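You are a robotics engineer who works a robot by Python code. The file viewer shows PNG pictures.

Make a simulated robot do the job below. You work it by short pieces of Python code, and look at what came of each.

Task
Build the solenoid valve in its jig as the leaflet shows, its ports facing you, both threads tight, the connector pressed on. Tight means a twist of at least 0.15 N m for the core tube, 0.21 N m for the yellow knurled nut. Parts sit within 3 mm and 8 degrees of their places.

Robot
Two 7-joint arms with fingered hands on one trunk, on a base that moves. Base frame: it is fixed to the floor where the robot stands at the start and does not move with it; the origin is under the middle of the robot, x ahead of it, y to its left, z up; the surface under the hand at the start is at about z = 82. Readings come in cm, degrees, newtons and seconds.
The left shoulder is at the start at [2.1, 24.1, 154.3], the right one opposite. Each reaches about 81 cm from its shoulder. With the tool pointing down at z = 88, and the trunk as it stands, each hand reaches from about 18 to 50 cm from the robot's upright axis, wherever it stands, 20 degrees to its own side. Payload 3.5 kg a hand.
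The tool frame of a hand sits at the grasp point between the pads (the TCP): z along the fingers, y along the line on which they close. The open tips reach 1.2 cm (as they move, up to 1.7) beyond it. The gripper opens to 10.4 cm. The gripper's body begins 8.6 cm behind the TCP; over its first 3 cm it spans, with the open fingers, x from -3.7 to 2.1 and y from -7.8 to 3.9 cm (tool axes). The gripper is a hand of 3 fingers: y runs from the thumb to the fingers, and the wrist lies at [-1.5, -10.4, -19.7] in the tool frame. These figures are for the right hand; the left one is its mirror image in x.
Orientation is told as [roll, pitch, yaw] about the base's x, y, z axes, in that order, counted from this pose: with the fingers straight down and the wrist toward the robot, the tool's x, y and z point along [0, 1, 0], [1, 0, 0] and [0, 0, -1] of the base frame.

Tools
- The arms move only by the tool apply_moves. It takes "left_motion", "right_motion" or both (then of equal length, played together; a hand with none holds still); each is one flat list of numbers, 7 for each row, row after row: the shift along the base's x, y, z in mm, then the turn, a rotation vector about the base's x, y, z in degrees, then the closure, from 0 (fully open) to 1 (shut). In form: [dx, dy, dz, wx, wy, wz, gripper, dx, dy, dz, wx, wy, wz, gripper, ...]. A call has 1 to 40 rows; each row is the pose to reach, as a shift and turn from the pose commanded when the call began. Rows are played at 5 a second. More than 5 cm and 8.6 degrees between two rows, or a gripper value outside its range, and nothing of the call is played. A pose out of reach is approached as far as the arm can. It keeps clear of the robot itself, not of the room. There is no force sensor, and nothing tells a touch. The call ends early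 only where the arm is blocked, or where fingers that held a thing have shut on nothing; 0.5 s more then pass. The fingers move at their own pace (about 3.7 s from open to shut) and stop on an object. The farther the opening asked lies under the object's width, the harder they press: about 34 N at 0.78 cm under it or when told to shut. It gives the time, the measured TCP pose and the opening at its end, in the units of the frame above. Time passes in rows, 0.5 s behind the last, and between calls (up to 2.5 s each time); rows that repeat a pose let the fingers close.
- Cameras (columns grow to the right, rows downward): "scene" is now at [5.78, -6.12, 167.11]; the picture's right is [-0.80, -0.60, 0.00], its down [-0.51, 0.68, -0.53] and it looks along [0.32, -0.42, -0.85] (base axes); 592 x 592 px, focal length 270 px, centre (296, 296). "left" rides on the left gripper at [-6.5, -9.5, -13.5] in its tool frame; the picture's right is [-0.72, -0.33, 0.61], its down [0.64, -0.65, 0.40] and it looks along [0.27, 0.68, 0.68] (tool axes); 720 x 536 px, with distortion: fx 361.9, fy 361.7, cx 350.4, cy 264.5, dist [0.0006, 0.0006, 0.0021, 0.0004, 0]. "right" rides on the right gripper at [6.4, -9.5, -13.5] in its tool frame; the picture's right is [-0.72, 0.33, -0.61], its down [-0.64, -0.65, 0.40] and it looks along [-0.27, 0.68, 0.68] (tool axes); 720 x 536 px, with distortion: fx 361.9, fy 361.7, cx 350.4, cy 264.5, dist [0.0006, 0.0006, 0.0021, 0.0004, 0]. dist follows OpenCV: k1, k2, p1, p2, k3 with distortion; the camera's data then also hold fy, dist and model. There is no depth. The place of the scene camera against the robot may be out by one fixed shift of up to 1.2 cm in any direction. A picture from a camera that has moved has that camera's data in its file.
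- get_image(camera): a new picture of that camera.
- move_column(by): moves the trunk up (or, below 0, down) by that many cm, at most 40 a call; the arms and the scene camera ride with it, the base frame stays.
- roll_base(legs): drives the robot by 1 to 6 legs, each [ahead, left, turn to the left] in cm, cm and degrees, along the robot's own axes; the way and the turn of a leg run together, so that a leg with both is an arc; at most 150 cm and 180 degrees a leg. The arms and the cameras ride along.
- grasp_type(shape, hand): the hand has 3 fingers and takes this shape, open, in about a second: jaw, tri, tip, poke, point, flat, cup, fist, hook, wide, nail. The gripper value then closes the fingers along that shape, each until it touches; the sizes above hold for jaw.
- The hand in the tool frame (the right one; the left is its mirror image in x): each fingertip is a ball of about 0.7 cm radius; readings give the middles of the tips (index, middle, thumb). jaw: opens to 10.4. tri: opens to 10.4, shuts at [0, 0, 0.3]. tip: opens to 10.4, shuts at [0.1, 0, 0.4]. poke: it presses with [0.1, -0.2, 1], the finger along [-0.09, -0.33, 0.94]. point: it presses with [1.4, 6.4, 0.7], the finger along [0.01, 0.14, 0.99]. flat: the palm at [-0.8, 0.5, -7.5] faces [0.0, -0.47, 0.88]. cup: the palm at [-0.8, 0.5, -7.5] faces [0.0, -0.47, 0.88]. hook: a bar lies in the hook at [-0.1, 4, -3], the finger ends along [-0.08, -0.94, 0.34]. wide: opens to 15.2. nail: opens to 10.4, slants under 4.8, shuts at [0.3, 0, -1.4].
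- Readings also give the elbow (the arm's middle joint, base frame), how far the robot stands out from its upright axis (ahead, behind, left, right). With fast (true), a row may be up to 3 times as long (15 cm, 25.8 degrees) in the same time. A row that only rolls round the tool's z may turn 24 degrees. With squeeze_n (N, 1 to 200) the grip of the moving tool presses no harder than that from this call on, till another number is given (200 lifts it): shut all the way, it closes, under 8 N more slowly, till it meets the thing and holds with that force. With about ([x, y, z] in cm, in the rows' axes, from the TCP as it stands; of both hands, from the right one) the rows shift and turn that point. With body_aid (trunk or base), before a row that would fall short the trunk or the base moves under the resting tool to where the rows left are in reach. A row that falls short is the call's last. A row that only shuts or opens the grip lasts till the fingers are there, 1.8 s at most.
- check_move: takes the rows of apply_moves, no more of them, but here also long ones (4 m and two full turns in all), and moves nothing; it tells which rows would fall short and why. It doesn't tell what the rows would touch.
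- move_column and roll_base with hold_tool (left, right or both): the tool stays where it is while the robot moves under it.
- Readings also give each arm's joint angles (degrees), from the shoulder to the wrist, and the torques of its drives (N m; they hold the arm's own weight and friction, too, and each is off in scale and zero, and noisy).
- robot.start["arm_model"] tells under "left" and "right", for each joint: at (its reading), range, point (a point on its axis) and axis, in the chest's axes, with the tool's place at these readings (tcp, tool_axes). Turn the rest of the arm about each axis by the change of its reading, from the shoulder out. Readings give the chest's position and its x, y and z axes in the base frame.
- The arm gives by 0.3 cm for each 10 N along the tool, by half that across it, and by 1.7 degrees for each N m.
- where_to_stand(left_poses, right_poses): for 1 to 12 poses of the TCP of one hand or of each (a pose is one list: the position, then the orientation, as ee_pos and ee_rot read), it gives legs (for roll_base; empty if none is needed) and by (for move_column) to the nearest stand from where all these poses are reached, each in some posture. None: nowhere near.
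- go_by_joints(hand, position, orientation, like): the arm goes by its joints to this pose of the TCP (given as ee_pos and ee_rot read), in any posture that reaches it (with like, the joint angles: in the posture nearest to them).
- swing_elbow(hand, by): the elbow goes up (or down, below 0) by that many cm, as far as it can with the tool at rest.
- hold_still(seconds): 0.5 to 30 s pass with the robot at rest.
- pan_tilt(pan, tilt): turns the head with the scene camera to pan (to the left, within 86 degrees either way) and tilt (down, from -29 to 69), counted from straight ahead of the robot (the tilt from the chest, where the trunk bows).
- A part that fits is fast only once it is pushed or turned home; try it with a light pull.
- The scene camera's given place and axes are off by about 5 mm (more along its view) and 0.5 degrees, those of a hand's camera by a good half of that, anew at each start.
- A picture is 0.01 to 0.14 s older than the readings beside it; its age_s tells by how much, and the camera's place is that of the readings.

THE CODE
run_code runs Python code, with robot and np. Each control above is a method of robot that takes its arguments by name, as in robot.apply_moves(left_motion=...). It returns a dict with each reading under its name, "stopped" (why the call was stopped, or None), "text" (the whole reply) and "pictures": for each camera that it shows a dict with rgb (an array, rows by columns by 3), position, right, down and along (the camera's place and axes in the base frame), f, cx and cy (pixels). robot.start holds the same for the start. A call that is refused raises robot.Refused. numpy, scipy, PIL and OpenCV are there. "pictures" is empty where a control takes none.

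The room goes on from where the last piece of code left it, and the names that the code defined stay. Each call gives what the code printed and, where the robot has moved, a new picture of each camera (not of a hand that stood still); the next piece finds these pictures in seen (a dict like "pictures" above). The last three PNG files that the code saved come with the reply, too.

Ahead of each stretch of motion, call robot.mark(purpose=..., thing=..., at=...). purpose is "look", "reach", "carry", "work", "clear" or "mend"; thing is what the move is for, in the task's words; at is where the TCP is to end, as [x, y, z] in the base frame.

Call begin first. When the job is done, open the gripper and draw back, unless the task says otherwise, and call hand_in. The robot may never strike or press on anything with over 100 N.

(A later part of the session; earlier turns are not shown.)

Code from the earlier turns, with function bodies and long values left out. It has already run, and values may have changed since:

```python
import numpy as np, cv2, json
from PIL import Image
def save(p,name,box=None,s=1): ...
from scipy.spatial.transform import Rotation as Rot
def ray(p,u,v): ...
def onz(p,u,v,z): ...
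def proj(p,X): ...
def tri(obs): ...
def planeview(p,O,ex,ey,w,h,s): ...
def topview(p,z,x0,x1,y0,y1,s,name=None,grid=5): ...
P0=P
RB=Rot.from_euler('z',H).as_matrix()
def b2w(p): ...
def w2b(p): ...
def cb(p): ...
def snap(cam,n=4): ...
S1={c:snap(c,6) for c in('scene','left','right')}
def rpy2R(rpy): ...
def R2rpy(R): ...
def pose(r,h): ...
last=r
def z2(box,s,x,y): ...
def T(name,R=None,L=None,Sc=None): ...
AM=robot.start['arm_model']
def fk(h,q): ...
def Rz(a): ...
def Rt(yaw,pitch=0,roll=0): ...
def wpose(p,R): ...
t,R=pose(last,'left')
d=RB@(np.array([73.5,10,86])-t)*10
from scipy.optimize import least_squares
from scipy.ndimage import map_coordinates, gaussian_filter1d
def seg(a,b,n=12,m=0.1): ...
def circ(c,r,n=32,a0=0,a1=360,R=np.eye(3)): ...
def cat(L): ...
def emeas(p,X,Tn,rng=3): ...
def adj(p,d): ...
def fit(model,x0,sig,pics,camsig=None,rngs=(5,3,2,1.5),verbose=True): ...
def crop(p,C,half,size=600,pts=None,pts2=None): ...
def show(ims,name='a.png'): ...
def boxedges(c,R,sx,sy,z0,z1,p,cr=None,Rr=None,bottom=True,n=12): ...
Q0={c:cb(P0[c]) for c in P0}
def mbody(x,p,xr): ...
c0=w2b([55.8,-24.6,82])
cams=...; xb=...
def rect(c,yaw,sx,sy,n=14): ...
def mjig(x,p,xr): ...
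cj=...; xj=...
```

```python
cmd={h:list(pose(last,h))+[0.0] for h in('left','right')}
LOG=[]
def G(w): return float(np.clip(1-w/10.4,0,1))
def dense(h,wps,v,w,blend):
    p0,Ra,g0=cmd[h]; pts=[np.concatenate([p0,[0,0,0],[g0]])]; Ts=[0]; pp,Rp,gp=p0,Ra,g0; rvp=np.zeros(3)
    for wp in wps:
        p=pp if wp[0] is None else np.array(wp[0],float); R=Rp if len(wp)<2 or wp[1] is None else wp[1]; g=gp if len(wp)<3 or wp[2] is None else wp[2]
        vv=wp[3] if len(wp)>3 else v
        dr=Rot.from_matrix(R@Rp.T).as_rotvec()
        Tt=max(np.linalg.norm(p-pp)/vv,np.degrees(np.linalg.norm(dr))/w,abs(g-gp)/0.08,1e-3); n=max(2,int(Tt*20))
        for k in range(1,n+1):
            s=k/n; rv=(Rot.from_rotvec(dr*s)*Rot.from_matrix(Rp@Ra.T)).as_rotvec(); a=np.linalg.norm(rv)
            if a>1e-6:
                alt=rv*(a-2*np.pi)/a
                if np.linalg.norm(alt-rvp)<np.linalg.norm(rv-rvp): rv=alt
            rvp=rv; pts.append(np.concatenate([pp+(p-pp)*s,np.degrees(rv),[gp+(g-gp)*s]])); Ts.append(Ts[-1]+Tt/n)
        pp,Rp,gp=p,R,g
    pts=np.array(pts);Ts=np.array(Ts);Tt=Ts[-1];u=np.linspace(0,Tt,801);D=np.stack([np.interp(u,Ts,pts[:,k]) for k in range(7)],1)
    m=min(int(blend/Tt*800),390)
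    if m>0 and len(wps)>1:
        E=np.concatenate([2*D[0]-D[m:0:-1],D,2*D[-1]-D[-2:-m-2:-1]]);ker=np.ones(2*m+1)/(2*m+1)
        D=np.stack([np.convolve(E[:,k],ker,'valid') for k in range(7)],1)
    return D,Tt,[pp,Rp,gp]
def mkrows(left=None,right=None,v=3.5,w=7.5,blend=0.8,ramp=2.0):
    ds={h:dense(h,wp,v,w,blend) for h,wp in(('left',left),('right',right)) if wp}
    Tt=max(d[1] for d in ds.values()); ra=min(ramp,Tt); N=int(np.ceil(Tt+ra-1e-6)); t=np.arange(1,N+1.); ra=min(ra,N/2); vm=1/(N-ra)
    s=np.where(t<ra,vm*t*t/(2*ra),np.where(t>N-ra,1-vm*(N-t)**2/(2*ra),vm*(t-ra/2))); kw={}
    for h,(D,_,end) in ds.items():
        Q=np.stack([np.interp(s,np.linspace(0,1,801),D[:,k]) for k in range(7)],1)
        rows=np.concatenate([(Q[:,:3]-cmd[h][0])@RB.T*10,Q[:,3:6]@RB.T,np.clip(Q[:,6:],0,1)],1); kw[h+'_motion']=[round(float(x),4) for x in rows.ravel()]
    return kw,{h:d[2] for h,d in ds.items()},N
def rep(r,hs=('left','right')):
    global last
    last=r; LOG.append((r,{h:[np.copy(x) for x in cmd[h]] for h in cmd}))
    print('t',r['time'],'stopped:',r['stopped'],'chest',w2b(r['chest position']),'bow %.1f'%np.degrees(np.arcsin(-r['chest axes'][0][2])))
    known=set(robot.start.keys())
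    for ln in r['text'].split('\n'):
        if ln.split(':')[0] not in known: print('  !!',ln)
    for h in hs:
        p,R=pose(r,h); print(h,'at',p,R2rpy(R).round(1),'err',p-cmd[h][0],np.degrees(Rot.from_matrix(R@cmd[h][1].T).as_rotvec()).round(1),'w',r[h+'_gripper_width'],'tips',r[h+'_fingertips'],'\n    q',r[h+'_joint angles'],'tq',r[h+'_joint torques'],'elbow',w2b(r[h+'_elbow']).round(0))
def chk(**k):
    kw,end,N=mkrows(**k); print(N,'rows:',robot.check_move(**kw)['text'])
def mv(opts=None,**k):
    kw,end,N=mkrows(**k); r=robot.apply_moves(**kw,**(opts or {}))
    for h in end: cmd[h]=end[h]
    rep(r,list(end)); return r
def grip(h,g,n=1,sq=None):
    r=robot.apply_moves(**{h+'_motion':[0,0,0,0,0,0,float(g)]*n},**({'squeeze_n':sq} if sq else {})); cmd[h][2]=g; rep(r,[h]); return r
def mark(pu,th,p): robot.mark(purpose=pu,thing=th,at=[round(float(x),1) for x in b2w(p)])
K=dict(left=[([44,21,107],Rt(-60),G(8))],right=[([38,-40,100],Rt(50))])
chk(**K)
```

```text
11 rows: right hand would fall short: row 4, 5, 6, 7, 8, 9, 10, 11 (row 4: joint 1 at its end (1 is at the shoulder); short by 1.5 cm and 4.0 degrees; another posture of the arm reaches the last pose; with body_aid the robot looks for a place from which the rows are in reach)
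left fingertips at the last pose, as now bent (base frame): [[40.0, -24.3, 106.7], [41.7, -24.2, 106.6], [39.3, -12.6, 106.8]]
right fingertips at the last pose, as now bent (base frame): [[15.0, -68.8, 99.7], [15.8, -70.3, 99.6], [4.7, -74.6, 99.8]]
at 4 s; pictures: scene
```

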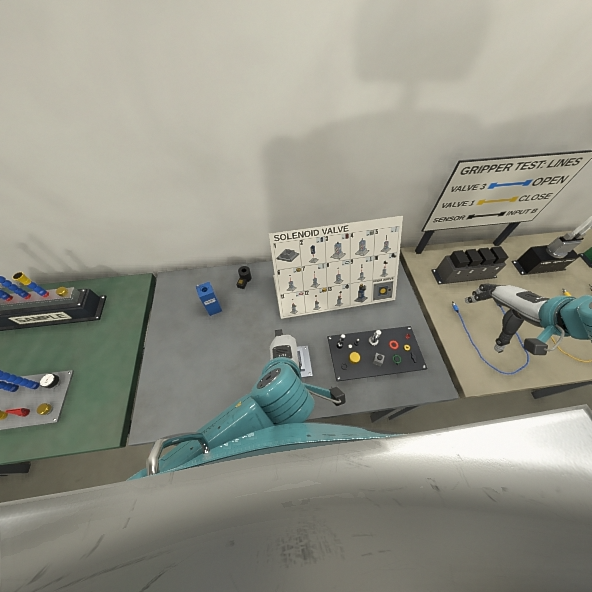

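```python
def rodr(a,t):
    K=np.array([[0,-a[2],a[1]],[a[2],0,-a[0]],[-a[1],a[0],0]]);return np.eye(3)+np.sin(t)*K+(1-np.cos(t))*K@K
AMn={h:(np.array(m['point']),np.array(m['axis'])/np.linalg.norm(m['axis'],axis=1)[:,None],np.array(m['at']),np.array(m['tcp']),np.array(m['tool_axes']).T,np.array(m['range'])) for h,m in AM.items()}
def fk(h,q):
    Pp,A,at,tcp,Ta,_=AMn[h];R=np.eye(3);t=np.zeros(3);pts=[];ax=[]
    for i in range(7):
        pts.append(R@Pp[i]+t);ax.append(R@A[i]);Ri=rodr(A[i],np.radians(q[i]-at[i]));t=R@(Pp[i]-Ri@Pp[i])+t;R=R@Ri
    return R@tcp+t,R@Ta,np.array(pts),np.array(ax)
def jac(h,q):
    p,R,pts,ax=fk(h,q);return p,R,pts,np.concatenate([np.cross(ax,p-pts).T,ax.T*20])
def ik(h,p,R,q0,chest=(0,0,119.3),Rc=np.eye(3),it=80,center=0.3):
    p=(np.array(p)-chest)@Rc;R=Rc.T@R;q=np.array(q0,float);rg=AMn[h][5];mid=rg.mean(1);hw=(rg[:,1]-rg[:,0])/2
    for k in range(it):
        pp,RR,pts,J=jac(h,q);e=np.concatenate([p-pp,20*Rot.from_matrix(R@RR.T).as_rotvec()])
        Ji=J.T@np.linalg.inv(J@J.T+0.5*np.eye(6));dq=Ji@e
        if k<it-10: dq+=(np.eye(7)-np.linalg.pinv(J)@J)@(-center*((q-mid)/hw)**5)
        dq=np.degrees(dq);dq*=min(1,10/np.abs(dq).max());q=np.clip(q+dq,rg[:,0],rg[:,1])
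    return q.round(0),round(float(np.linalg.norm(e)),1),(Rc@pts[3]+chest).round(0)
q0=[20,50,-50,100,-20,-50,90]
print('now',ik('right',[38,-40,100],Rt(50),q0,(0,0,154.3)))
for cz in(119.3,129.3):
    print('chest',cz)
    for p,ys in(([38,-40,100],[50]),([41,-42.6,83],[0,50,90]),([40,-22.7,83],[-40,0,60]),([37.4,-3.7,101],[-60,-30,0,30,60,90,120,150,180])):
        for y in ys: print(p,y,*ik('right',p,Rt(y),q0,(0,0,cz)))
for p,y in(([44,21,107],-60),([61,21.8,92],-72),([37.4,-3.7,97],0),([37.4,-3.7,93],0),([40,14,98],-50)): print('left',p,y,*ik('left',p,Rt(y),last['left_joint angles']))
```

```text
now (array([ 35.,  58., -79.,  63., -42.,  29.,  88.]), 0.0, array([ 13., -48., 140.]))
chest 119.3
[38, -40, 100] 50 [ 50.  90. -49. 106. 112. -61. -39.] 0.0 [  5. -54. 119.]
[41, -42.6, 83] 0 [ 28.  81. -54. 108.  46. -37.  45.] 0.0 [  7. -54. 114.]
[41, -42.6, 83] 50 [ 35.  75. -54.  86. 112. -47. -59.] 0.0 [  9. -53. 112.]
[41, -42.6, 83] 90 [ 62.  63. -80.  63. -56.  75.  77.] 0.0 [ 16. -50. 112.]
[40, -22.7, 83] -40 [  40.   42.  -66.  120.   16. -106.  101.] 0.0 [ 18. -42. 101.]
[40, -22.7, 83] 0 [ 35.  55. -61. 124.  22. -73.  66.] 0.0 [ 14. -47. 104.]
[40, -22.7, 83] 60 [ 47.  62. -68. 108.  80. -45. -23.] 0.0 [ 15. -49. 109.]
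[37.4, -3.7, 101] -60 [  28.  -23.  -30.  104.  -78. -115.   43.] 14.5 [ 17. -11.  96.]
[37.4, -3.7, 101] -30 [ 115.    8. -109.  117.   80.  -92.  136.] 0.0 [ 30. -26. 131.]
[37.4, -3.7, 101] 0 [ 106.   21. -102.  127.   63.  -87.  108.] 0.0 [ 30. -32. 127.]
[37.4, -3.7, 101] 30 [ 91.  33. -88. 128.  58. -76.  69.] 0.0 [ 29. -38. 120.]
[37.4, -3.7, 101] 60 [ 80.  38. -76. 122.  73. -67.  25.] 0.0 [ 27. -40. 116.]
[37.4, -3.7, 101] 90 [ 77.  35. -71. 109.  95. -69. -19.] 0.0 [ 28. -39. 114.]
[37.4, -3.7, 101] 120 [ 79.  27. -72.  94. 111. -81. -54.] 0.0 [ 30. -35. 115.]
[37.4, -3.7, 101] 150 [ 97.  18. -98.  80. -46.  86.  89.] 0.0 [ 31. -31. 122.]
[37.4, -3.7, 101] 180 [  68.  -23.   39.   86. -134. -115.  112.] 44.0 [ 29. -14. 111.]
chest 129.3
[38, -40, 100] 50 [ 42.  87. -58. 103. 111. -46. -47.] 0.0 [  6. -54. 127.]
[41, -42.6, 83] 0 [ 23.  70. -59.  94.  33. -28.  49.] 0.0 [  8. -51. 118.]
[41, -42.6, 83] 50 [ 45.  66. -81.  70. -49.  36. 100.] 0.0 [ 13. -50. 119.]
[41, -42.6, 83] 90 [ 52.  50. -77.  40. -55.  74.  63.] 0.0 [ 19. -45. 116.]
[40, -22.7, 83] -40 [  5.  17. -30. 105. -17. -88.  70.] 0.0 [  7. -32. 100.]
[40, -22.7, 83] 0 [ 20.  47. -57. 109.  10. -61.  63.] 0.0 [ 11. -44. 109.]
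[40, -22.7, 83] 60 [  86.   45. -142.   93.    5.    3.   72.] 0.0 [ 25. -44. 125.]
[37.4, -3.7, 101] -60 [  16.  -23.  -34.  101.  -63. -115.   63.] 5.5 [ 12. -11. 104.]
[37.4, -3.7, 101] -30 [  12.  -21.  -37.  114.  -48. -112.   42.] 0.0 [ 10. -12. 103.]
[37.4, -3.7, 101] 0 [  81.   22. -100.  124.   40.  -93.  105.] 0.0 [ 31. -33. 125.]
[37.4, -3.7, 101] 30 [ 66.  33. -84. 126.  38. -78.  62.] 0.0 [ 27. -38. 119.]
[37.4, -3.7, 101] 60 [ 61.  37. -74. 119.  57. -63.  20.] 0.0 [ 25. -40. 118.]
[37.4, -3.7, 101] 90 [ 64.  35. -74. 107.  84. -63. -25.] 0.0 [ 26. -39. 118.]
[37.4, -3.7, 101] 120 [ 83.  28. -96.  92. -63.  62. 114.] 0.0 [ 30. -36. 125.]
[37.4, -3.7, 101] 150 [ 83.  17. -96.  77. -57.  82.  85.] 0.0 [ 31. -30. 125.]
[37.4, -3.7, 101] 180 [  51.  -23.   30.   90. -115. -115.  131.] 44.6 [ 26. -14. 113.]
left [44, 21, 107] -60 [ 78.  57. -61. 106.  97. -74. -12.] 0.0 [ 20.  48. 117.]
left [61, 21.8, 92] -72 [ 78.  12. -41.  12.  79. -79. -80.] 0.0 [ 32.  28. 115.]
left [37.4, -3.7, 97] 0 [  28.  -17.  -45.  114.  -21. -115.   34.] 2.1 [17. 13. 95.]
left [37.4, -3.7, 93] 0 [  29.   -9.  -51.  113.  -13. -115.   45.] 0.0 [18. 17. 95.]
left [40, 14, 98] -50 [ 64.  53. -63. 124.  70. -68.  17.] 0.0 [ 21.  47. 112.]
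at 4 s; pictures: none, as the robot has not moved
```

```python
def ikfix(h,p,R,q0,j,val,chest):
    p=np.array(p)-chest
    def f(q):
        pp,RR,_,_=fk(h,q);return np.concatenate([p-pp,20*Rot.from_matrix(R@RR.T).as_rotvec(),[q[j]-val],1e-3*(q-q0)])
    s=least_squares(f,np.array(q0,float));return s.x.round(0),round(s.cost,2),(fk(h,s.x)[2][3]+chest).round(0)
for yaw in(10,30,45):
  q=np.array([0,30,-20,80,20,-50,50.])
  for j2 in(30,40,50,58): 
    o=ikfix('right',[38,-38,104],Rt(yaw),q,1,j2,np.array([0,0,154.3]));q=o[0];print(yaw,j2,*o)
```

```text
10 30 [-10.  30.   4.  94.  39. -50. -15.] 0.0 [  0. -39. 128.]
10 40 [ -9.  40.  -6.  94.  40. -43.  -3.] 0.0 [  1. -43. 131.]
10 50 [ -6.  50. -19.  94.  40. -36.  10.] 0.0 [  2. -47. 134.]
10 58 [  0.  58. -33.  94.  36. -30.  24.] 0.0 [  5. -49. 137.]
30 30 [ -5.  30.   7.  87.  56. -58. -46.] 0.01 [  3. -39. 128.]
30 40 [ -5.  40.  -4.  87.  63. -49. -39.] 0.0 [  3. -43. 131.]
30 50 [ -3.  50. -18.  87.  69. -39. -33.] 0.0 [  4. -47. 134.]
30 58 [  4.  58. -33.  87.  74. -29. -27.] 0.0 [  6. -49. 137.]
45 30 [  0.  30.   8.  80.  63. -67. -65.] 0.01 [  5. -39. 128.]
45 40 [ -0.  40.  -5.  80.  73. -57. -60.] 0.0 [  5. -43. 131.]
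45 50 [  3.  50. -20.  80.  83. -46. -57.] 0.0 [  6. -47. 134.]
45 58 [ 11.  58. -38.  80.  94. -36. -57.] 0.0 [  7. -49. 138.]
at 4 s; pictures: none, as the robot has not moved
```

```python
qa=np.array(last['right_joint angles']);qb=np.array([-3,50,-18,87,69,-39,-33.])
path=np.array([fk('right',qa+(qb-qa)*s)[0]+[0,0,154.3] for s in np.linspace(0,1,7)]);print(path.round(0).tolist())
def byj(h,p,R,like=None):
    wp=wpose(p,R); r=robot.go_by_joints(hand=h,position=wp[:3],orientation=wp[3:],**({'like':[float(x) for x in like]} if like is not None else {}))
    cmd[h][0]=np.array(p,float);cmd[h][1]=R;rep(r,[h]);return r
if path[:,0].max()<50 and path[:,2].min()>98:
    mark('reach','red spring',[38,-38,104]); byj('right',[38,-38,104],Rt(30),qb)
    mark('reach','valve body',[44,21,105]); mv(left=[([44,21,105],Rt(-60),G(8))])
```

```text
[[30.0, -46.0, 114.0], [32.0, -48.0, 112.0], [33.0, -49.0, 110.0], [34.0, -49.0, 108.0], [34.0, -47.0, 106.0], [35.0, -43.0, 104.0], [37.0, -38.0, 104.0]]
t 6.9 stopped: None chest [  0.24   0.28 154.22] bow 0.2
right at [ 37.97 -38.07 103.93] [ 0.2 -0.1 29.9] err [-0.03 -0.07 -0.07] [ 0.2  0.  -0.1] w 10.37 tips [[0.55, 5.83, 0.24], [-1.02, 5.92, 0.4], [-0.05, -5.88, 0.19]] 
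    q [-4.0, 51.0, -17.0, 87.6, 69.7, -37.8, -32.6] tq [5.62, 7.38, 4.56, 2.85, 0.29, 0.49, -0.14] elbow [  4. -47. 134.]
t 9.6 stopped: None chest [  0.23   0.27 154.28] bow 0.2
  !! left joints allow a turn about the tool's z of: [70.0, -10.0]
left at [ 44.12  21.11 105.19] [  0.4   0.  -60. ] err [0.12 0.11 0.19] [ 0.2 -0.3 -0. ] w 8.04 tips [[-0.58, 4.62, 0.43], [1.1, 4.59, 0.4], [0.03, -4.49, 0.44]] 
    q [40.9, 43.6, -70.9, 78.3, 84.3, -35.8, -42.1] tq [8.22, 2.81, 5.95, 2.43, 0.19, 0.32, 0.1] elbow [ 18.  43. 137.]
at 10 s; pictures: scene, right, left
```

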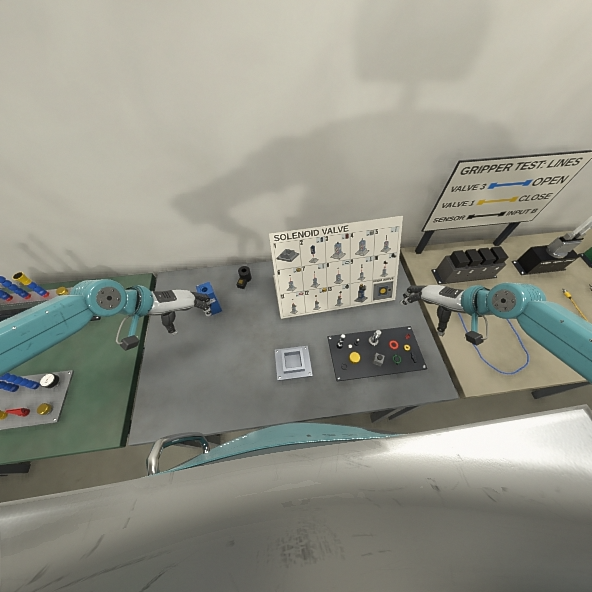

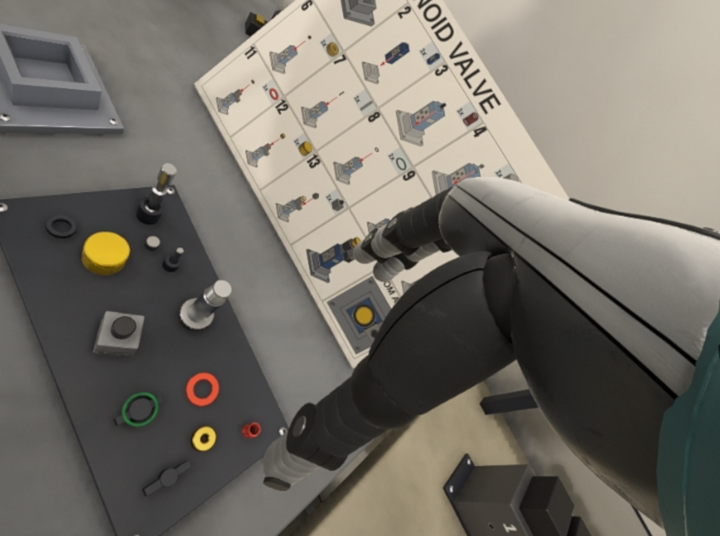

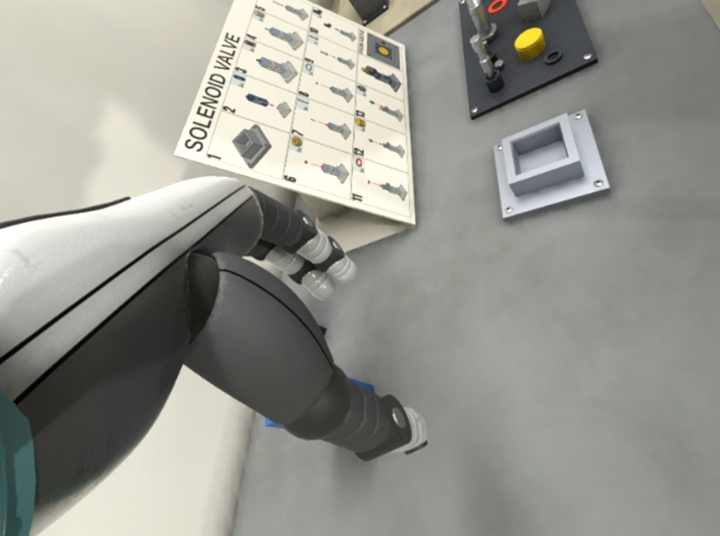

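```python
PICS=[]
def snaps(cams=('scene','left','right'),n=4):
    S={c:snap(c,n) for c in cams}
    for c in S:
        S[c]['cam']=c; S[c]['r']=last
        if c!='scene': S[c]['cmd']=[np.copy(x) for x in cmd[c]]
    PICS.append(S); return S
S2=snaps()
mark('reach','valve body',cmd['left'][0])
r=robot.move_column(by=-20,hold_tool='both'); rep(r); print(r['stands out'],r['trunk travel left (down, up)'])
```

```text
t 13.3 stopped: None chest [  1.81   0.09 134.38] bow 2.5
left at [ 44.15  21.31 105.05] [  0.4   0.  -59.9] err [0.15 0.31 0.05] [ 0.2 -0.3  0.1] w 8.08 tips [[-0.58, 4.65, 0.38], [1.13, 4.69, 0.4], [-0.03, -4.82, 0.39]] 
    q [58.8, 59.1, -65.4, 109.2, 82.7, -54.9, -17.3] tq [7.43, 2.77, 7.21, 1.37, 0.15, 0.51, 0.03] elbow [ 19.  49. 125.]
right at [ 37.95 -38.06 103.94] [ 0.2  0.  29.9] err [-0.05 -0.06 -0.06] [ 0.2  0.1 -0.1] w 10.37 tips [[0.55, 5.83, 0.24], [-1.02, 5.92, 0.4], [-0.05, -5.88, 0.19]] 
    q [-24.3, 73.5, 16.4, 118.4, 77.1, -50.6, -8.7] tq [4.57, 8.9, 5.95, 1.65, 0.22, 0.57, -0.05] elbow [  3. -53. 126.]
[49.4, 24.0, 55.9, 60.2] [-43.7, 31.7]
at 13 s; pictures: scene
```

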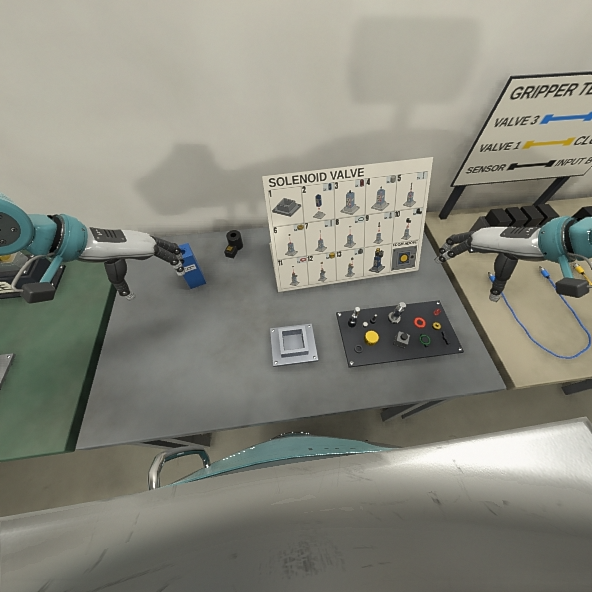

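```python
S3=snaps(('scene',))
r=robot.move_column(by=-10,hold_tool='left'); cmd['right'][0]=cmd['right'][0]+[0,0,-10]; rep(r); print(r['stands out'],r['trunk travel left (down, up)'])
chk(left=[([60,21.8,101],Rt(-72.3),G(7.5)),([61.05,21.77,92],)])
```

```text
t 15.6 stopped: None chest [  3.74   0.2  124.36] bow 5.7
left at [ 44.1   21.3  105.03] [  0.4   0.1 -59.9] err [0.1  0.3  0.03] [ 0.3 -0.3  0.1] w 8.08 tips [[-0.58, 4.65, 0.38], [1.13, 4.69, 0.4], [-0.03, -4.82, 0.39]] 
    q [71.0, 62.4, -58.6, 117.2, 90.0, -66.7, -10.0] tq [7.11, 1.92, 6.92, 0.37, 0.09, 0.51, 0.03] elbow [ 21.  50. 118.]
right at [ 37.99 -38.04  94.14] [ 0.1  0.  30. ] err [-0.01 -0.04  0.14] [0.1 0.1 0. ] w 10.37 tips [[0.55, 5.83, 0.24], [-1.02, 5.92, 0.4], [-0.05, -5.88, 0.19]] 
    q [-21.2, 62.4, 23.2, 121.9, 73.5, -61.2, -12.5] tq [3.72, 7.8, 5.07, 1.77, 0.12, 0.77, -0.1] elbow [  2. -51. 111.]
[49.4, 24.0, 57.0, 58.5] [-33.7, 41.7]
10 rows: every row is in reach
left fingertips at the last pose, as now bent (base frame): [[54.9, -29.2, 91.6], [56.6, -29.4, 91.6], [56.5, -19.8, 91.7]]
at 16 s; pictures: scene, right
```

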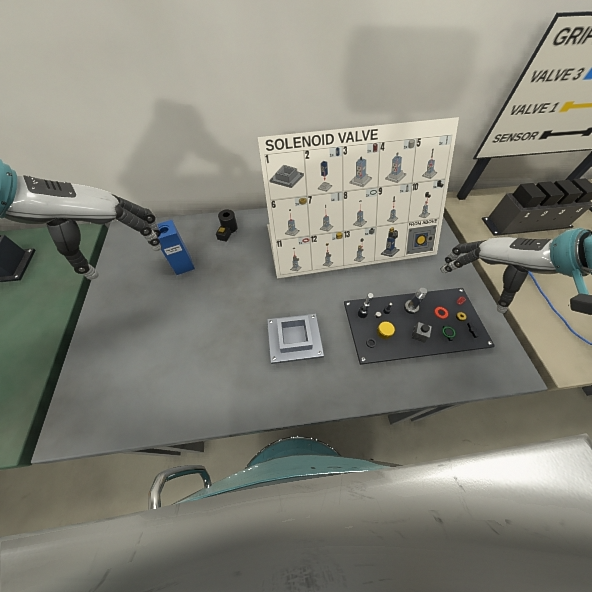

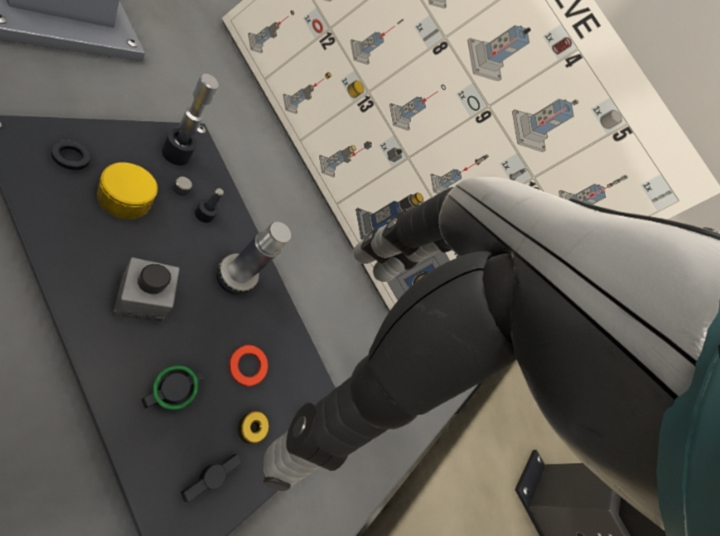

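```python
S4=snaps()
cmd['left'][0]=cmd['left'][0]+[0.1,0.25,0.05]; cmd['left'][1]=Rot.from_rotvec(np.radians([0.2,-0.3,0.05])).as_matrix()@cmd['left'][1]
mark('reach','valve body',[61.05,21.8,92])
mv(left=[([59,21.7,101.5],Rt(-71),G(7.2)),([61.0,21.8,97.5],Rt(-72.3))])
S5=snaps(('scene','left'))
xb2,cams=fit(mbody,xb,[1,1,1,5,.01,.01,.1],[S5['left'],S4['scene'],Q0['left'],Q0['right']],[(.25,.3),(.6,.5),(.25,.3),(.25,.3)],rngs=(8,6,5,3,2,1.5))
show([crop(p,[xb[0],xb[1],90],9,700,mbody(xb2,p,xb2)[0]) for p in cams[:2]])
```

```text
t 17.6 stopped: None chest [  3.75   0.21 124.35] bow 5.7
  !! left joints allow a turn about the tool's z of: [10.0, -170.0]
left at [61.24 21.54 97.33] [ -0.4  -0.1 -72.6] err [ 0.24 -0.26 -0.17] [-0.2  0.4 -0.3] w 7.13 tips [[-0.62, 4.31, 0.39], [1.13, 4.31, 0.4], [0.0, -4.34, 0.31]] 
    q [76.2, 28.7, -59.2, 49.9, 95.3, -74.9, -60.5] tq [11.68, 1.4, 5.16, 1.84, 0.38, 0.23, 0.07] elbow [ 32.  37. 116.]
x [60.939, 21.671, 81.833, 17.647, 4.572, 4.582, 12.593] sd [0.16, 0.163, 0.183, 0.205, 0.009, 0.009, 0.045]
  cam 0 [ 0.18  0.11 -0.25 -0.29  0.56 -0.04] inl 133/144 rms 0.17
  cam 1 [ 0.38 -0.25 -0.26 -0.18 -0.01 -0.11] inl 129/144 rms 0.21
  cam 2 [-0.09 -0.03  0.08 -0.41  0.02  0.13] inl 135/144 rms 0.21
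  cam 3 [-0.15 -0.04  0.2   0.09  0.16 -0.03] inl 135/144 rms 0.16
at 18 s; pictures: scene, left, a.png
```

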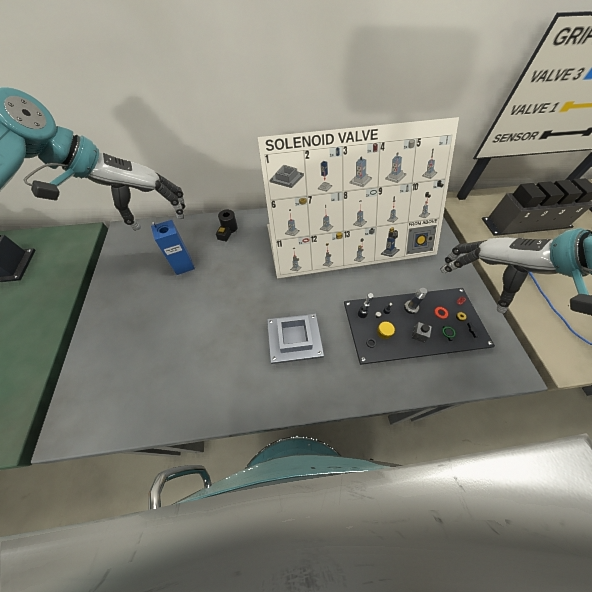

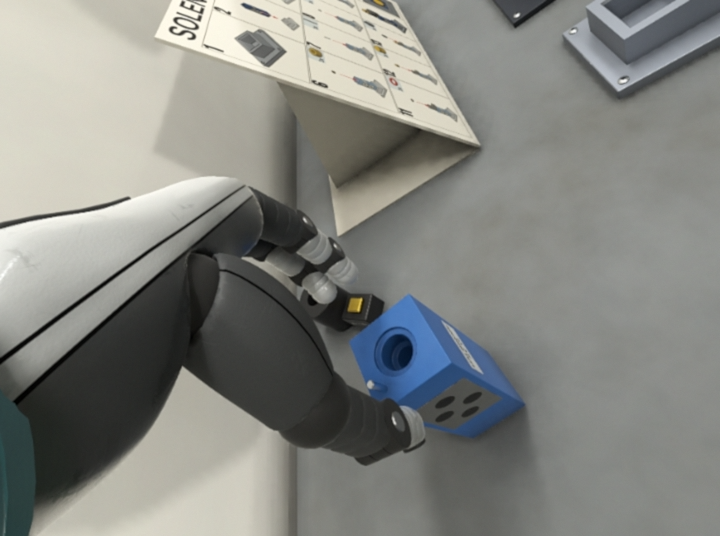

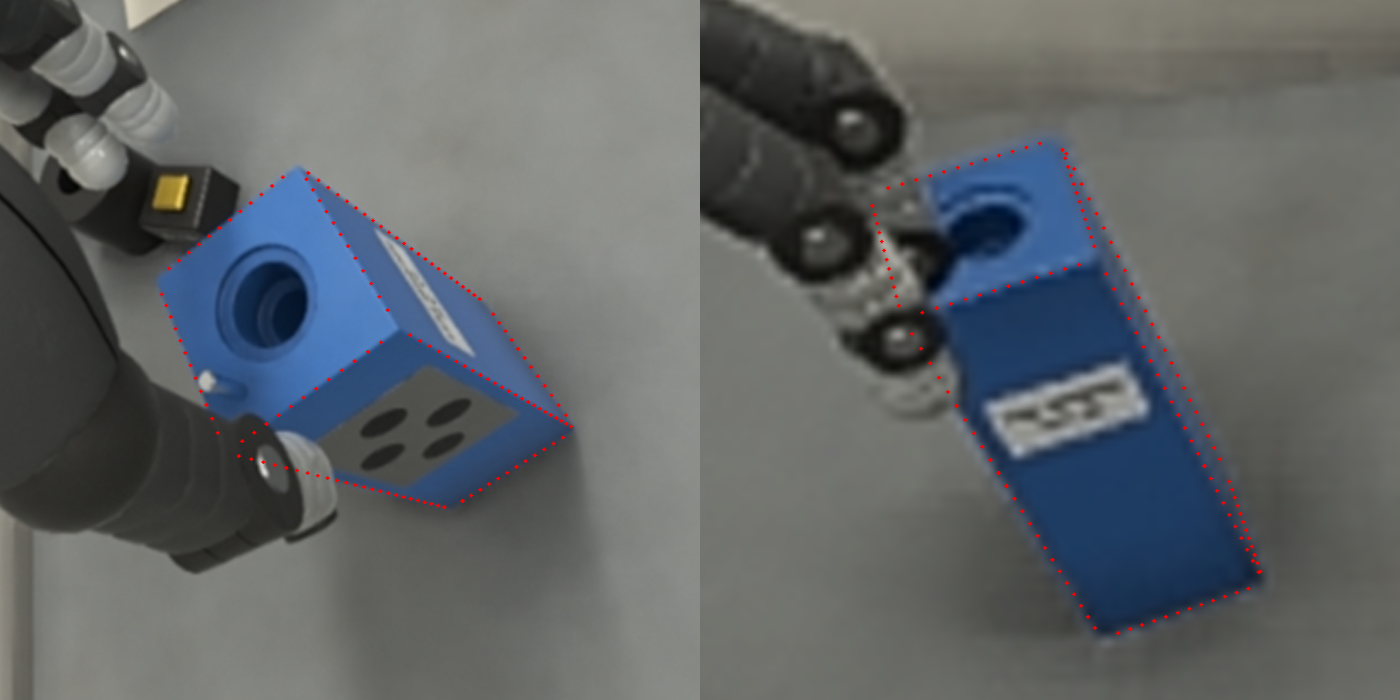

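```python
mv(left=[([60.8,21.85,92.8],Rt(-72.2),G(6.2))],v=2.5)
grip('left',1.0,2,sq=25)
S6=snaps(('scene','left'))
```

```text
t 19.0 stopped: None chest [  3.75   0.21 124.35] bow 5.7
  !! left joints allow a turn about the tool's z of: [10.0, -170.0]
left at [60.99 21.75 92.7 ] [ -0.3  -0.  -72.6] err [ 0.19 -0.1  -0.1 ] [-0.1  0.3 -0.4] w 6.12 tips [[-0.64, 3.82, 0.37], [1.15, 3.74, 0.35], [-0.06, -3.91, 0.34]] 
    q [72.1, 27.0, -58.6, 46.0, 94.5, -71.6, -65.2] tq [12.24, 1.57, 5.16, 2.2, 0.47, 0.1, 0.05] elbow [ 32.  36. 114.]
t 20.8 stopped: None chest [  3.77   0.19 124.35] bow 5.7
  !! left joints allow a turn about the tool's z of: [10.0, -170.0]
left at [61.02 21.74 92.7 ] [ -0.3  -0.  -72.6] err [ 0.22 -0.11 -0.1 ] [-0.1  0.3 -0.4] w 3.94 tips [[-0.6, 2.86, 0.3], [1.11, 3.01, 0.37], [-0.04, -2.45, 0.32]] 
    q [72.1, 27.0, -58.6, 46.0, 94.5, -71.6, -65.3] tq [11.91, 1.2, 4.82, 2.1, 0.35, 0.02, 0.08] elbow [ 32.  36. 114.]
at 21 s; pictures: scene, left
```

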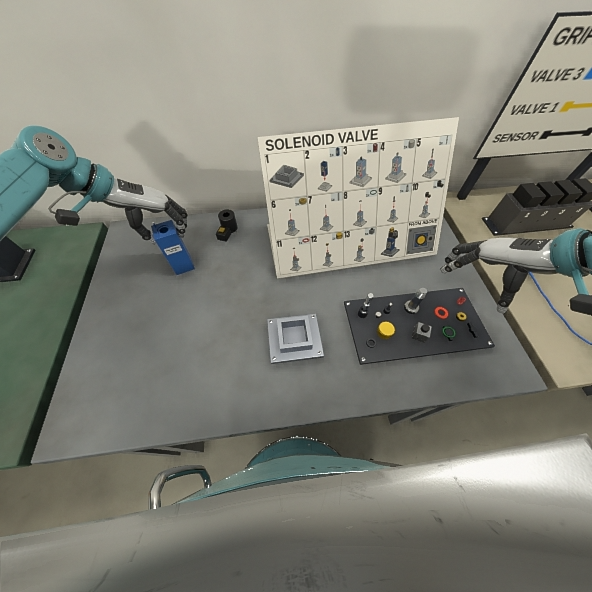

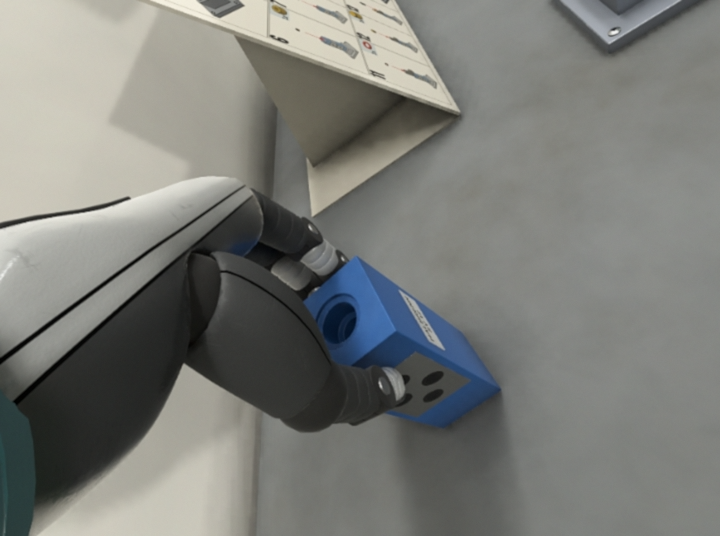

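```python
K=dict(left=[([60.6,21.7,96],None,None,2),([55,16,98],Rt(-58)),([37.4,-3.6,97.3],Rt(0))])
kw,_,_=mkrows(left=K['left']+[([37.4,-3.6,93],)]); c=robot.check_move(**kw)['text']; print(c)
if 'every row' in c:
    mark('carry','valve body',[37.4,-3.6,93.3]); mv(**K,v=3,w=6)
    S7=snaps()
```

```text
every row is in reach
left fingertips at the last pose, as now bent (base frame): [[26.4, -40.3, 92.6], [27.2, -38.8, 92.6], [21.7, -37.6, 92.7]]
t 22.4 stopped: stopped in row 6 (left hand): the held thing left the tool; the commanded pose is now the measured one chest [  3.78   0.21 124.38] bow 5.7
  !! left joints allow a turn about the tool's z of: [60.0, -180.0]
  !! stopped in row 6 (left hand): the held thing left the tool; the commanded pose is now the measured one
left at [56.51 17.13 97.47] [ -0.3   0.2 -61.4] err [19.11 20.73  0.17] [ -0.2   0.3 -61.4] w 1.14 tips [[-0.63, 1.3, 0.45], [1.09, 1.56, 0.37], [0.02, -0.98, 0.29]] 
    q [71.2, 38.6, -63.4, 80.9, 86.3, -63.9, -28.1] tq [11.0, 1.04, 6.93, 1.82, 0.22, 0.3, 0.07] elbow [ 29.  41. 115.]
at 23 s; pictures: scene, left
```

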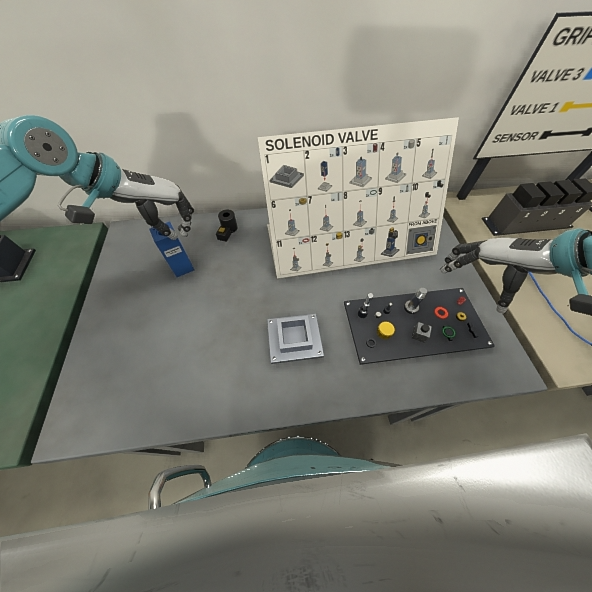

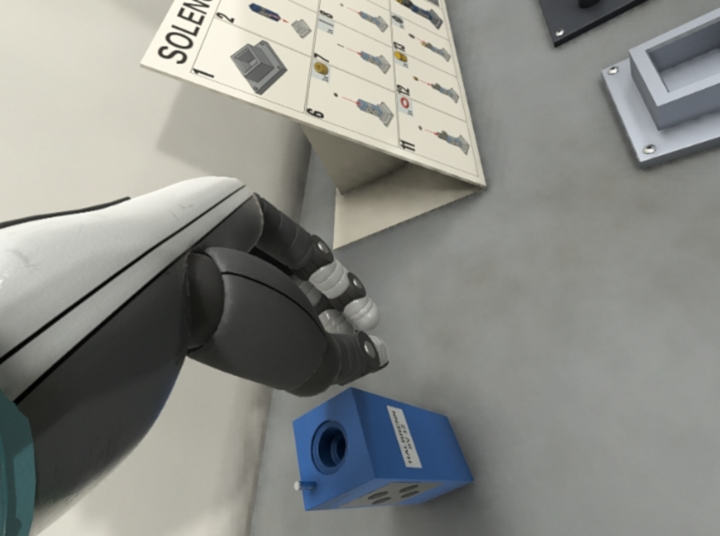

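```python
p,R=pose(last,'left'); cmd['left']=[p,R,1.0]
def tipsW(r,h):
    p,R=pose(r,h); return p+np.array(r[h+'_fingertips'])@R.T
def ballpts(cam,c,r=0.7,n=24):
    d=c-cam['position'];d/=np.linalg.norm(d);a=np.cross(d,[0,0,1.]);a/=np.linalg.norm(a);b=np.cross(d,a);t=np.linspace(0,2*np.pi,n,endpoint=False)[:,None]
    return c+r*(np.cos(t)*a+np.sin(t)*b)
def balls(cam,h,r=0.7): return np.concatenate([ballpts(cam,c,r) for c in tipsW(cam['r'],h)])
def RV(v): return Rot.from_rotvec(np.radians(v)).as_matrix()
def mbody6(x,p,xr): return boxedges(x[:3],RV([x[3],x[4],0])@Rz(x[5]),4.59,4.59,-12.6,0,p,xr[:3],Rz(xr[5]))
ims=[]
for S_,x0 in((S5,[60.9,21.67,94.5,0,0,17.6]),(S6,[60.9,21.67,94.5,0,0,17.6]),(S7,[60.2,21.67,94.5,0,0,25])):
    x,c=fit(mbody6,x0,[1,1,1,5,5,10],[S_['left']],rngs=(12,10,8,6,4,3,2,1.5)); p,R=pose(S_['left']['r'],'left'); print('top in tool',(x[:3]-p)@R)
    ims.append(crop(S_['left'],p+[0,0,-1],7,750,mbody6(x,c[0],x)[0],balls(S_['left'],'left')))
show(ims[1:],'a.png')
show([crop(S6['scene'],[61,21.7,92],9,750,None,balls(S6['scene'],'left')),crop(S6['left'],[365,335],90,750)],'b.png')
```

```text
x [60.948, 21.63, 94.681, 0.316, -0.562, 17.689] sd [0.016, 0.014, 0.033, 0.065, 0.07, 0.118]
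  cam 0 [-0.  0. -0. -0.  0. -0.] inl 134/144 rms 0.19
top in tool [-0.23 -0.18  2.65]
x [61.011, 21.61, 94.559, 0.396, -0.416, 17.608] sd [0.018, 0.02, 0.032, 0.08, 0.07, 0.112]
  cam 0 [-0.  0. -0.  0. -0. -0.] inl 112/144 rms 0.16
top in tool [-0.05  0.12 -1.86]
x [60.486, 21.856, 94.572, 0.366, -0.367, 22.445] sd [0.022, 0.006, 0.026, 0.051, 0.088, 0.112]
  cam 0 [-0. -0.  0. -0.  0.  0.] inl 139/144 rms 0.18
top in tool [ 5.77 -2.24  2.88]
at 23 s; pictures: a.png, b.png
```

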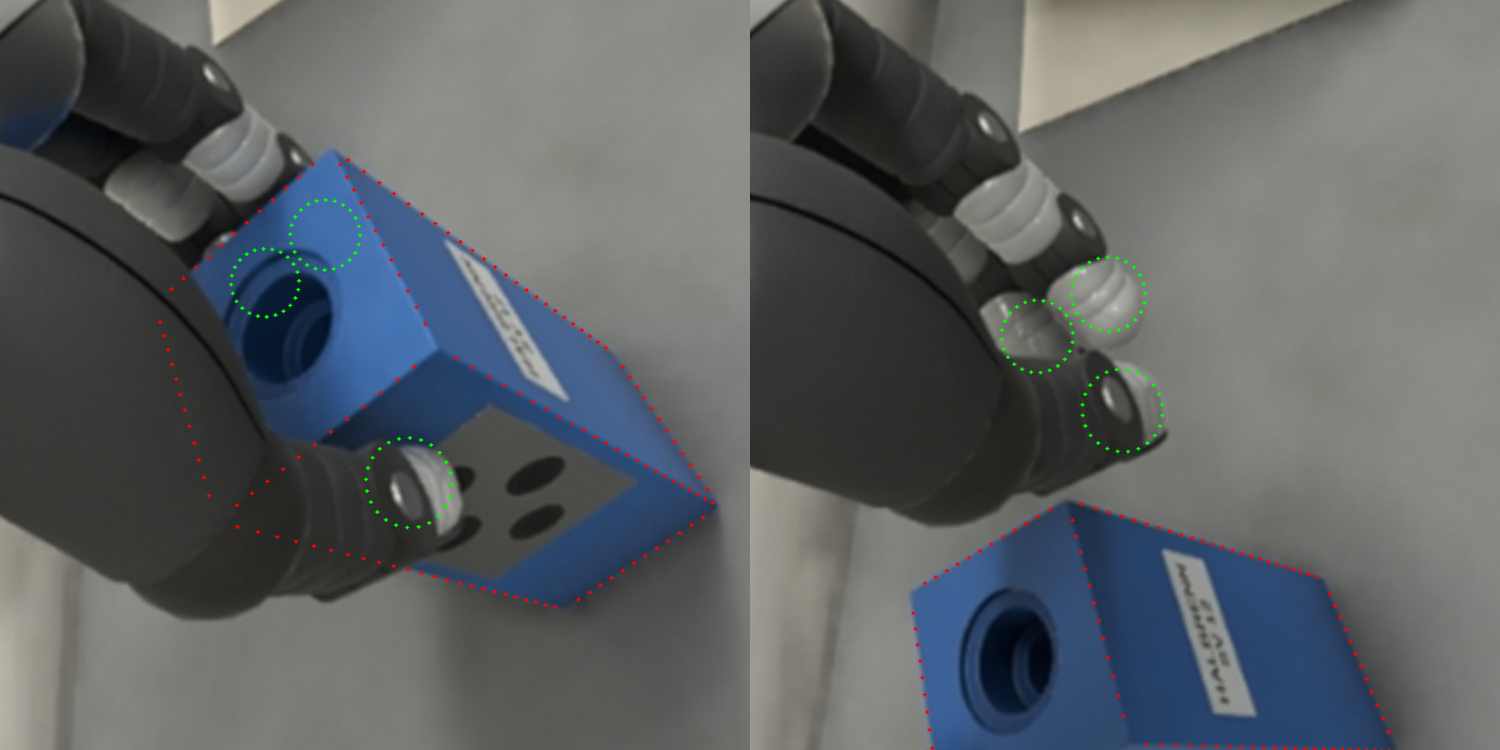

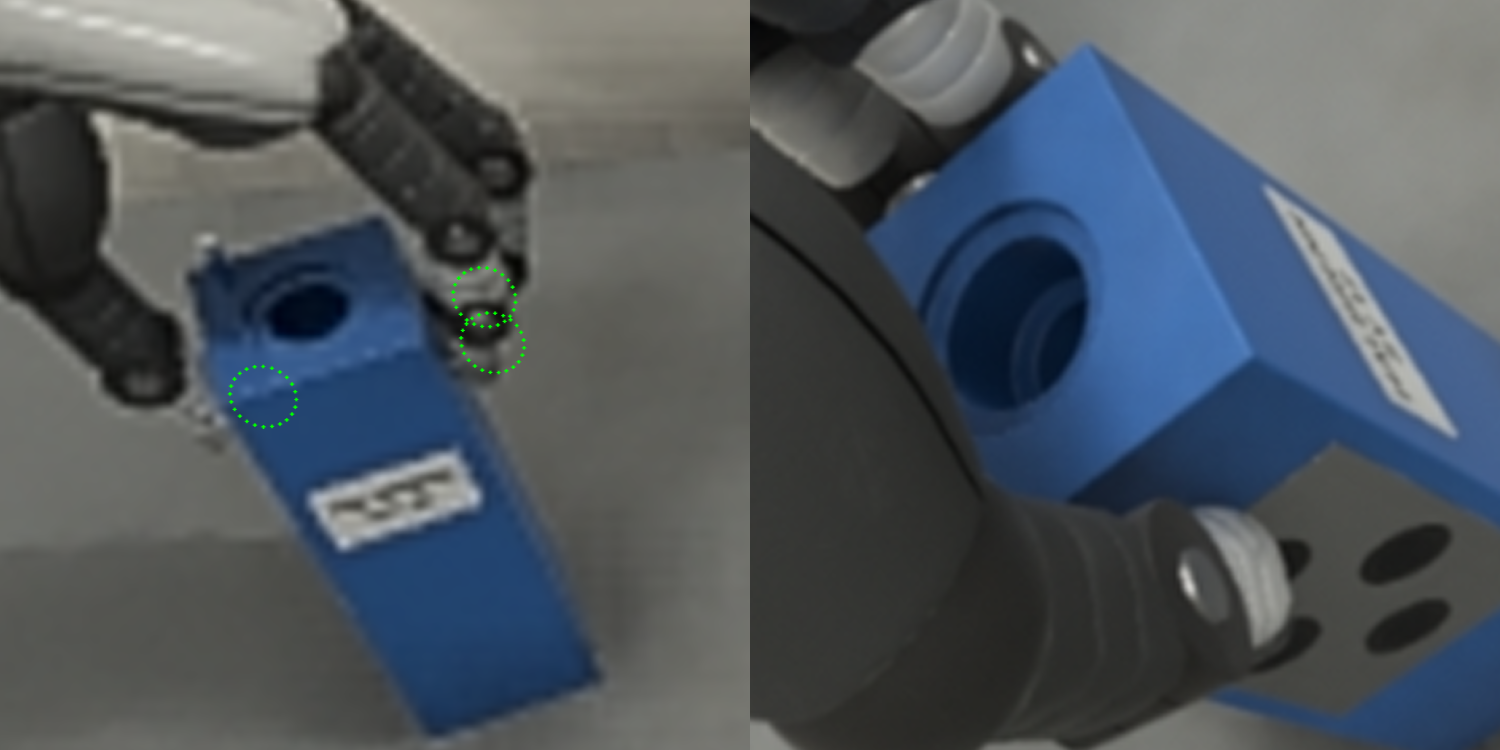

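```python
def dense(h,wps,v,w,blend):
    p0,Ra,g0=cmd[h]; pts=[np.concatenate([p0,[0,0,0],[g0]])]; Ts=[0]; pp,Rp,gp=p0,Ra,g0; rvp=np.zeros(3)
    for wp in wps:
        p=pp if wp[0] is None else np.array(wp[0],float); R=Rp if len(wp)<2 or wp[1] is None else wp[1]; g=gp if len(wp)<3 or wp[2] is None else wp[2]
        vv=wp[3] if len(wp)>3 else v
        dr=Rot.from_matrix(R@Rp.T).as_rotvec()
        Tt=max(np.linalg.norm(p-pp)/vv,np.degrees(np.linalg.norm(dr))/w,abs(g-gp)/0.056,1e-3); n=max(2,int(Tt*20))
        for k in range(1,n+1):
            s=k/n; rv=(Rot.from_rotvec(dr*s)*Rot.from_matrix(Rp@Ra.T)).as_rotvec(); a=np.linalg.norm(rv)
            if a>1e-6:
                alt=rv*(a-2*np.pi)/a
                if np.linalg.norm(alt-rvp)<np.linalg.norm(rv-rvp): rv=alt
            rvp=rv; pts.append(np.concatenate([pp+(p-pp)*s,np.degrees(rv),[gp+(g-gp)*s]])); Ts.append(Ts[-1]+Tt/n)
        pp,Rp,gp=p,R,g
    pts=np.array(pts);Ts=np.array(Ts);Tt=Ts[-1];u=np.linspace(0,Tt,801);D=np.stack([np.interp(u,Ts,pts[:,k]) for k in range(7)],1)
    m=min(int(blend/Tt*800),390)
    if m>0 and len(wps)>1:
        E=np.concatenate([2*D[0]-D[m:0:-1],D,2*D[-1]-D[-2:-m-2:-1]]);ker=np.ones(2*m+1)/(2*m+1)
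        D=np.stack([np.convolve(E[:,k],ker,'valid') for k in range(7)],1)
    return D,Tt,[pp,Rp,gp]
mark('mend','valve body',[60.3,21.95,91.5])
mv(left=[([60.2,21.85,97.6],Rt(-67.4),G(6.6)),([60.3,21.95,91.5],None,G(6.8),1.5)])
S8a=snaps(('scene','left'))
grip('left',1.0,3,sq=200)
S8=snaps(('scene','left'))
mv(left=[([60.3,21.95,92.5],)],v=0.3)
S9=snaps(('scene','left'))
ims=[]
for S_ in(S8a,S8,S9):
    x,c=fit(mbody6,[60.45,21.86,94.55+(0.5 if S_ is S9 else 0),0,0,22.4],[1,1,1,5,5,10],[S_['left']],rngs=(12,10,8,6,4,3,2,1.5)); p,R=pose(S_['left']['r'],'left'); print('top in tool',(x[:3]-p)@R)
    ims.append(crop(S_['left'],p+[0,0,-1],7,520,mbody6(x,c[0],x)[0],balls(S_['left'],'left')))
show(ims,'a.png')
show([crop(S_['scene'],[61,21.7,92],9,520) for S_ in(S8a,S8,S9)],'b.png')
```

```text
t 26.6 stopped: None chest [  3.75   0.2  124.38] bow 5.7
  !! left joints allow a turn about the tool's z of: [20.0, -170.0]
left at [60.2  21.95 91.73] [ -0.1  -0.1 -67.3] err [-0.1  -0.    0.23] [-0.1  0.1  0.1] w 6.82 tips [[-0.63, 4.08, 0.35], [1.09, 4.14, 0.41], [-0.08, -4.2, 0.31]] 
    q [68.8, 31.0, -59.6, 54.4, 93.0, -66.3, -57.0] tq [11.2, 1.63, 5.55, 2.27, 0.35, 0.27, 0.09] elbow [ 30.  38. 113.]
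t 29.0 stopped: None chest [  3.76   0.21 124.38] bow 5.7
  !! left joints allow a turn about the tool's z of: [20.0, -170.0]
left at [60.18 21.97 91.71] [ -0.1   0.  -67.2] err [-0.12  0.02  0.21] [-0.   0.1  0.2] w 3.69 tips [[-0.61, 3.0, 0.39], [1.08, 3.02, 0.36], [-0.02, -2.49, 0.37]] 
    q [68.8, 31.1, -59.6, 54.5, 92.9, -66.3, -56.9] tq [12.15, 1.21, 5.79, 2.44, 0.48, 0.26, 0.07] elbow [ 31.  38. 113.]
t 30.5 stopped: None chest [  3.88   0.28 124.28] bow 5.8
  !! left joints allow a turn about the tool's z of: [20.0, -170.0]
left at [60.24 21.93 91.8 ] [ -0.1   0.1 -67.2] err [-0.06 -0.02 -0.7 ] [0.1 0.1 0.2] w 3.54 tips [[-0.62, 2.86, 0.43], [1.08, 3.02, 0.36], [0.09, -2.47, 0.21]] 
    q [69.1, 31.4, -59.6, 55.2, 92.7, -66.8, -56.2] tq [19.38, 1.24, 12.4, 4.14, 1.75, 0.86, 0.18] elbow [ 30.  38. 114.]
x [60.333, 21.802, 94.727, 0.368, -0.467, 22.625] sd [0.023, 0.022, 0.035, 0.081, 0.081, 0.117]
  cam 0 [ 0.  0. -0.  0.  0.  0.] inl 102/144 rms 0.18
top in tool [ 0.07  0.19 -3.  ]
x [60.342, 21.808, 94.713, 0.361, -0.453, 22.648] sd [0.02, 0.019, 0.029, 0.077, 0.074, 0.112]
  cam 0 [ 0.  0. -0.  0.  0.  0.] inl 109/144 rms 0.14
top in tool [ 0.09  0.21 -3.  ]
x [60.516, 21.813, 94.798, 0.02, 0.361, 22.325] sd [0.019, 0.018, 0.029, 0.075, 0.074, 0.109]
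  cam 0 [-0.  0.  0.  0. -0. -0.] inl 111/144 rms 0.15
top in tool [ 0.21  0.21 -3.  ]
at 31 s; pictures: scene, left, a.png, b.png
```

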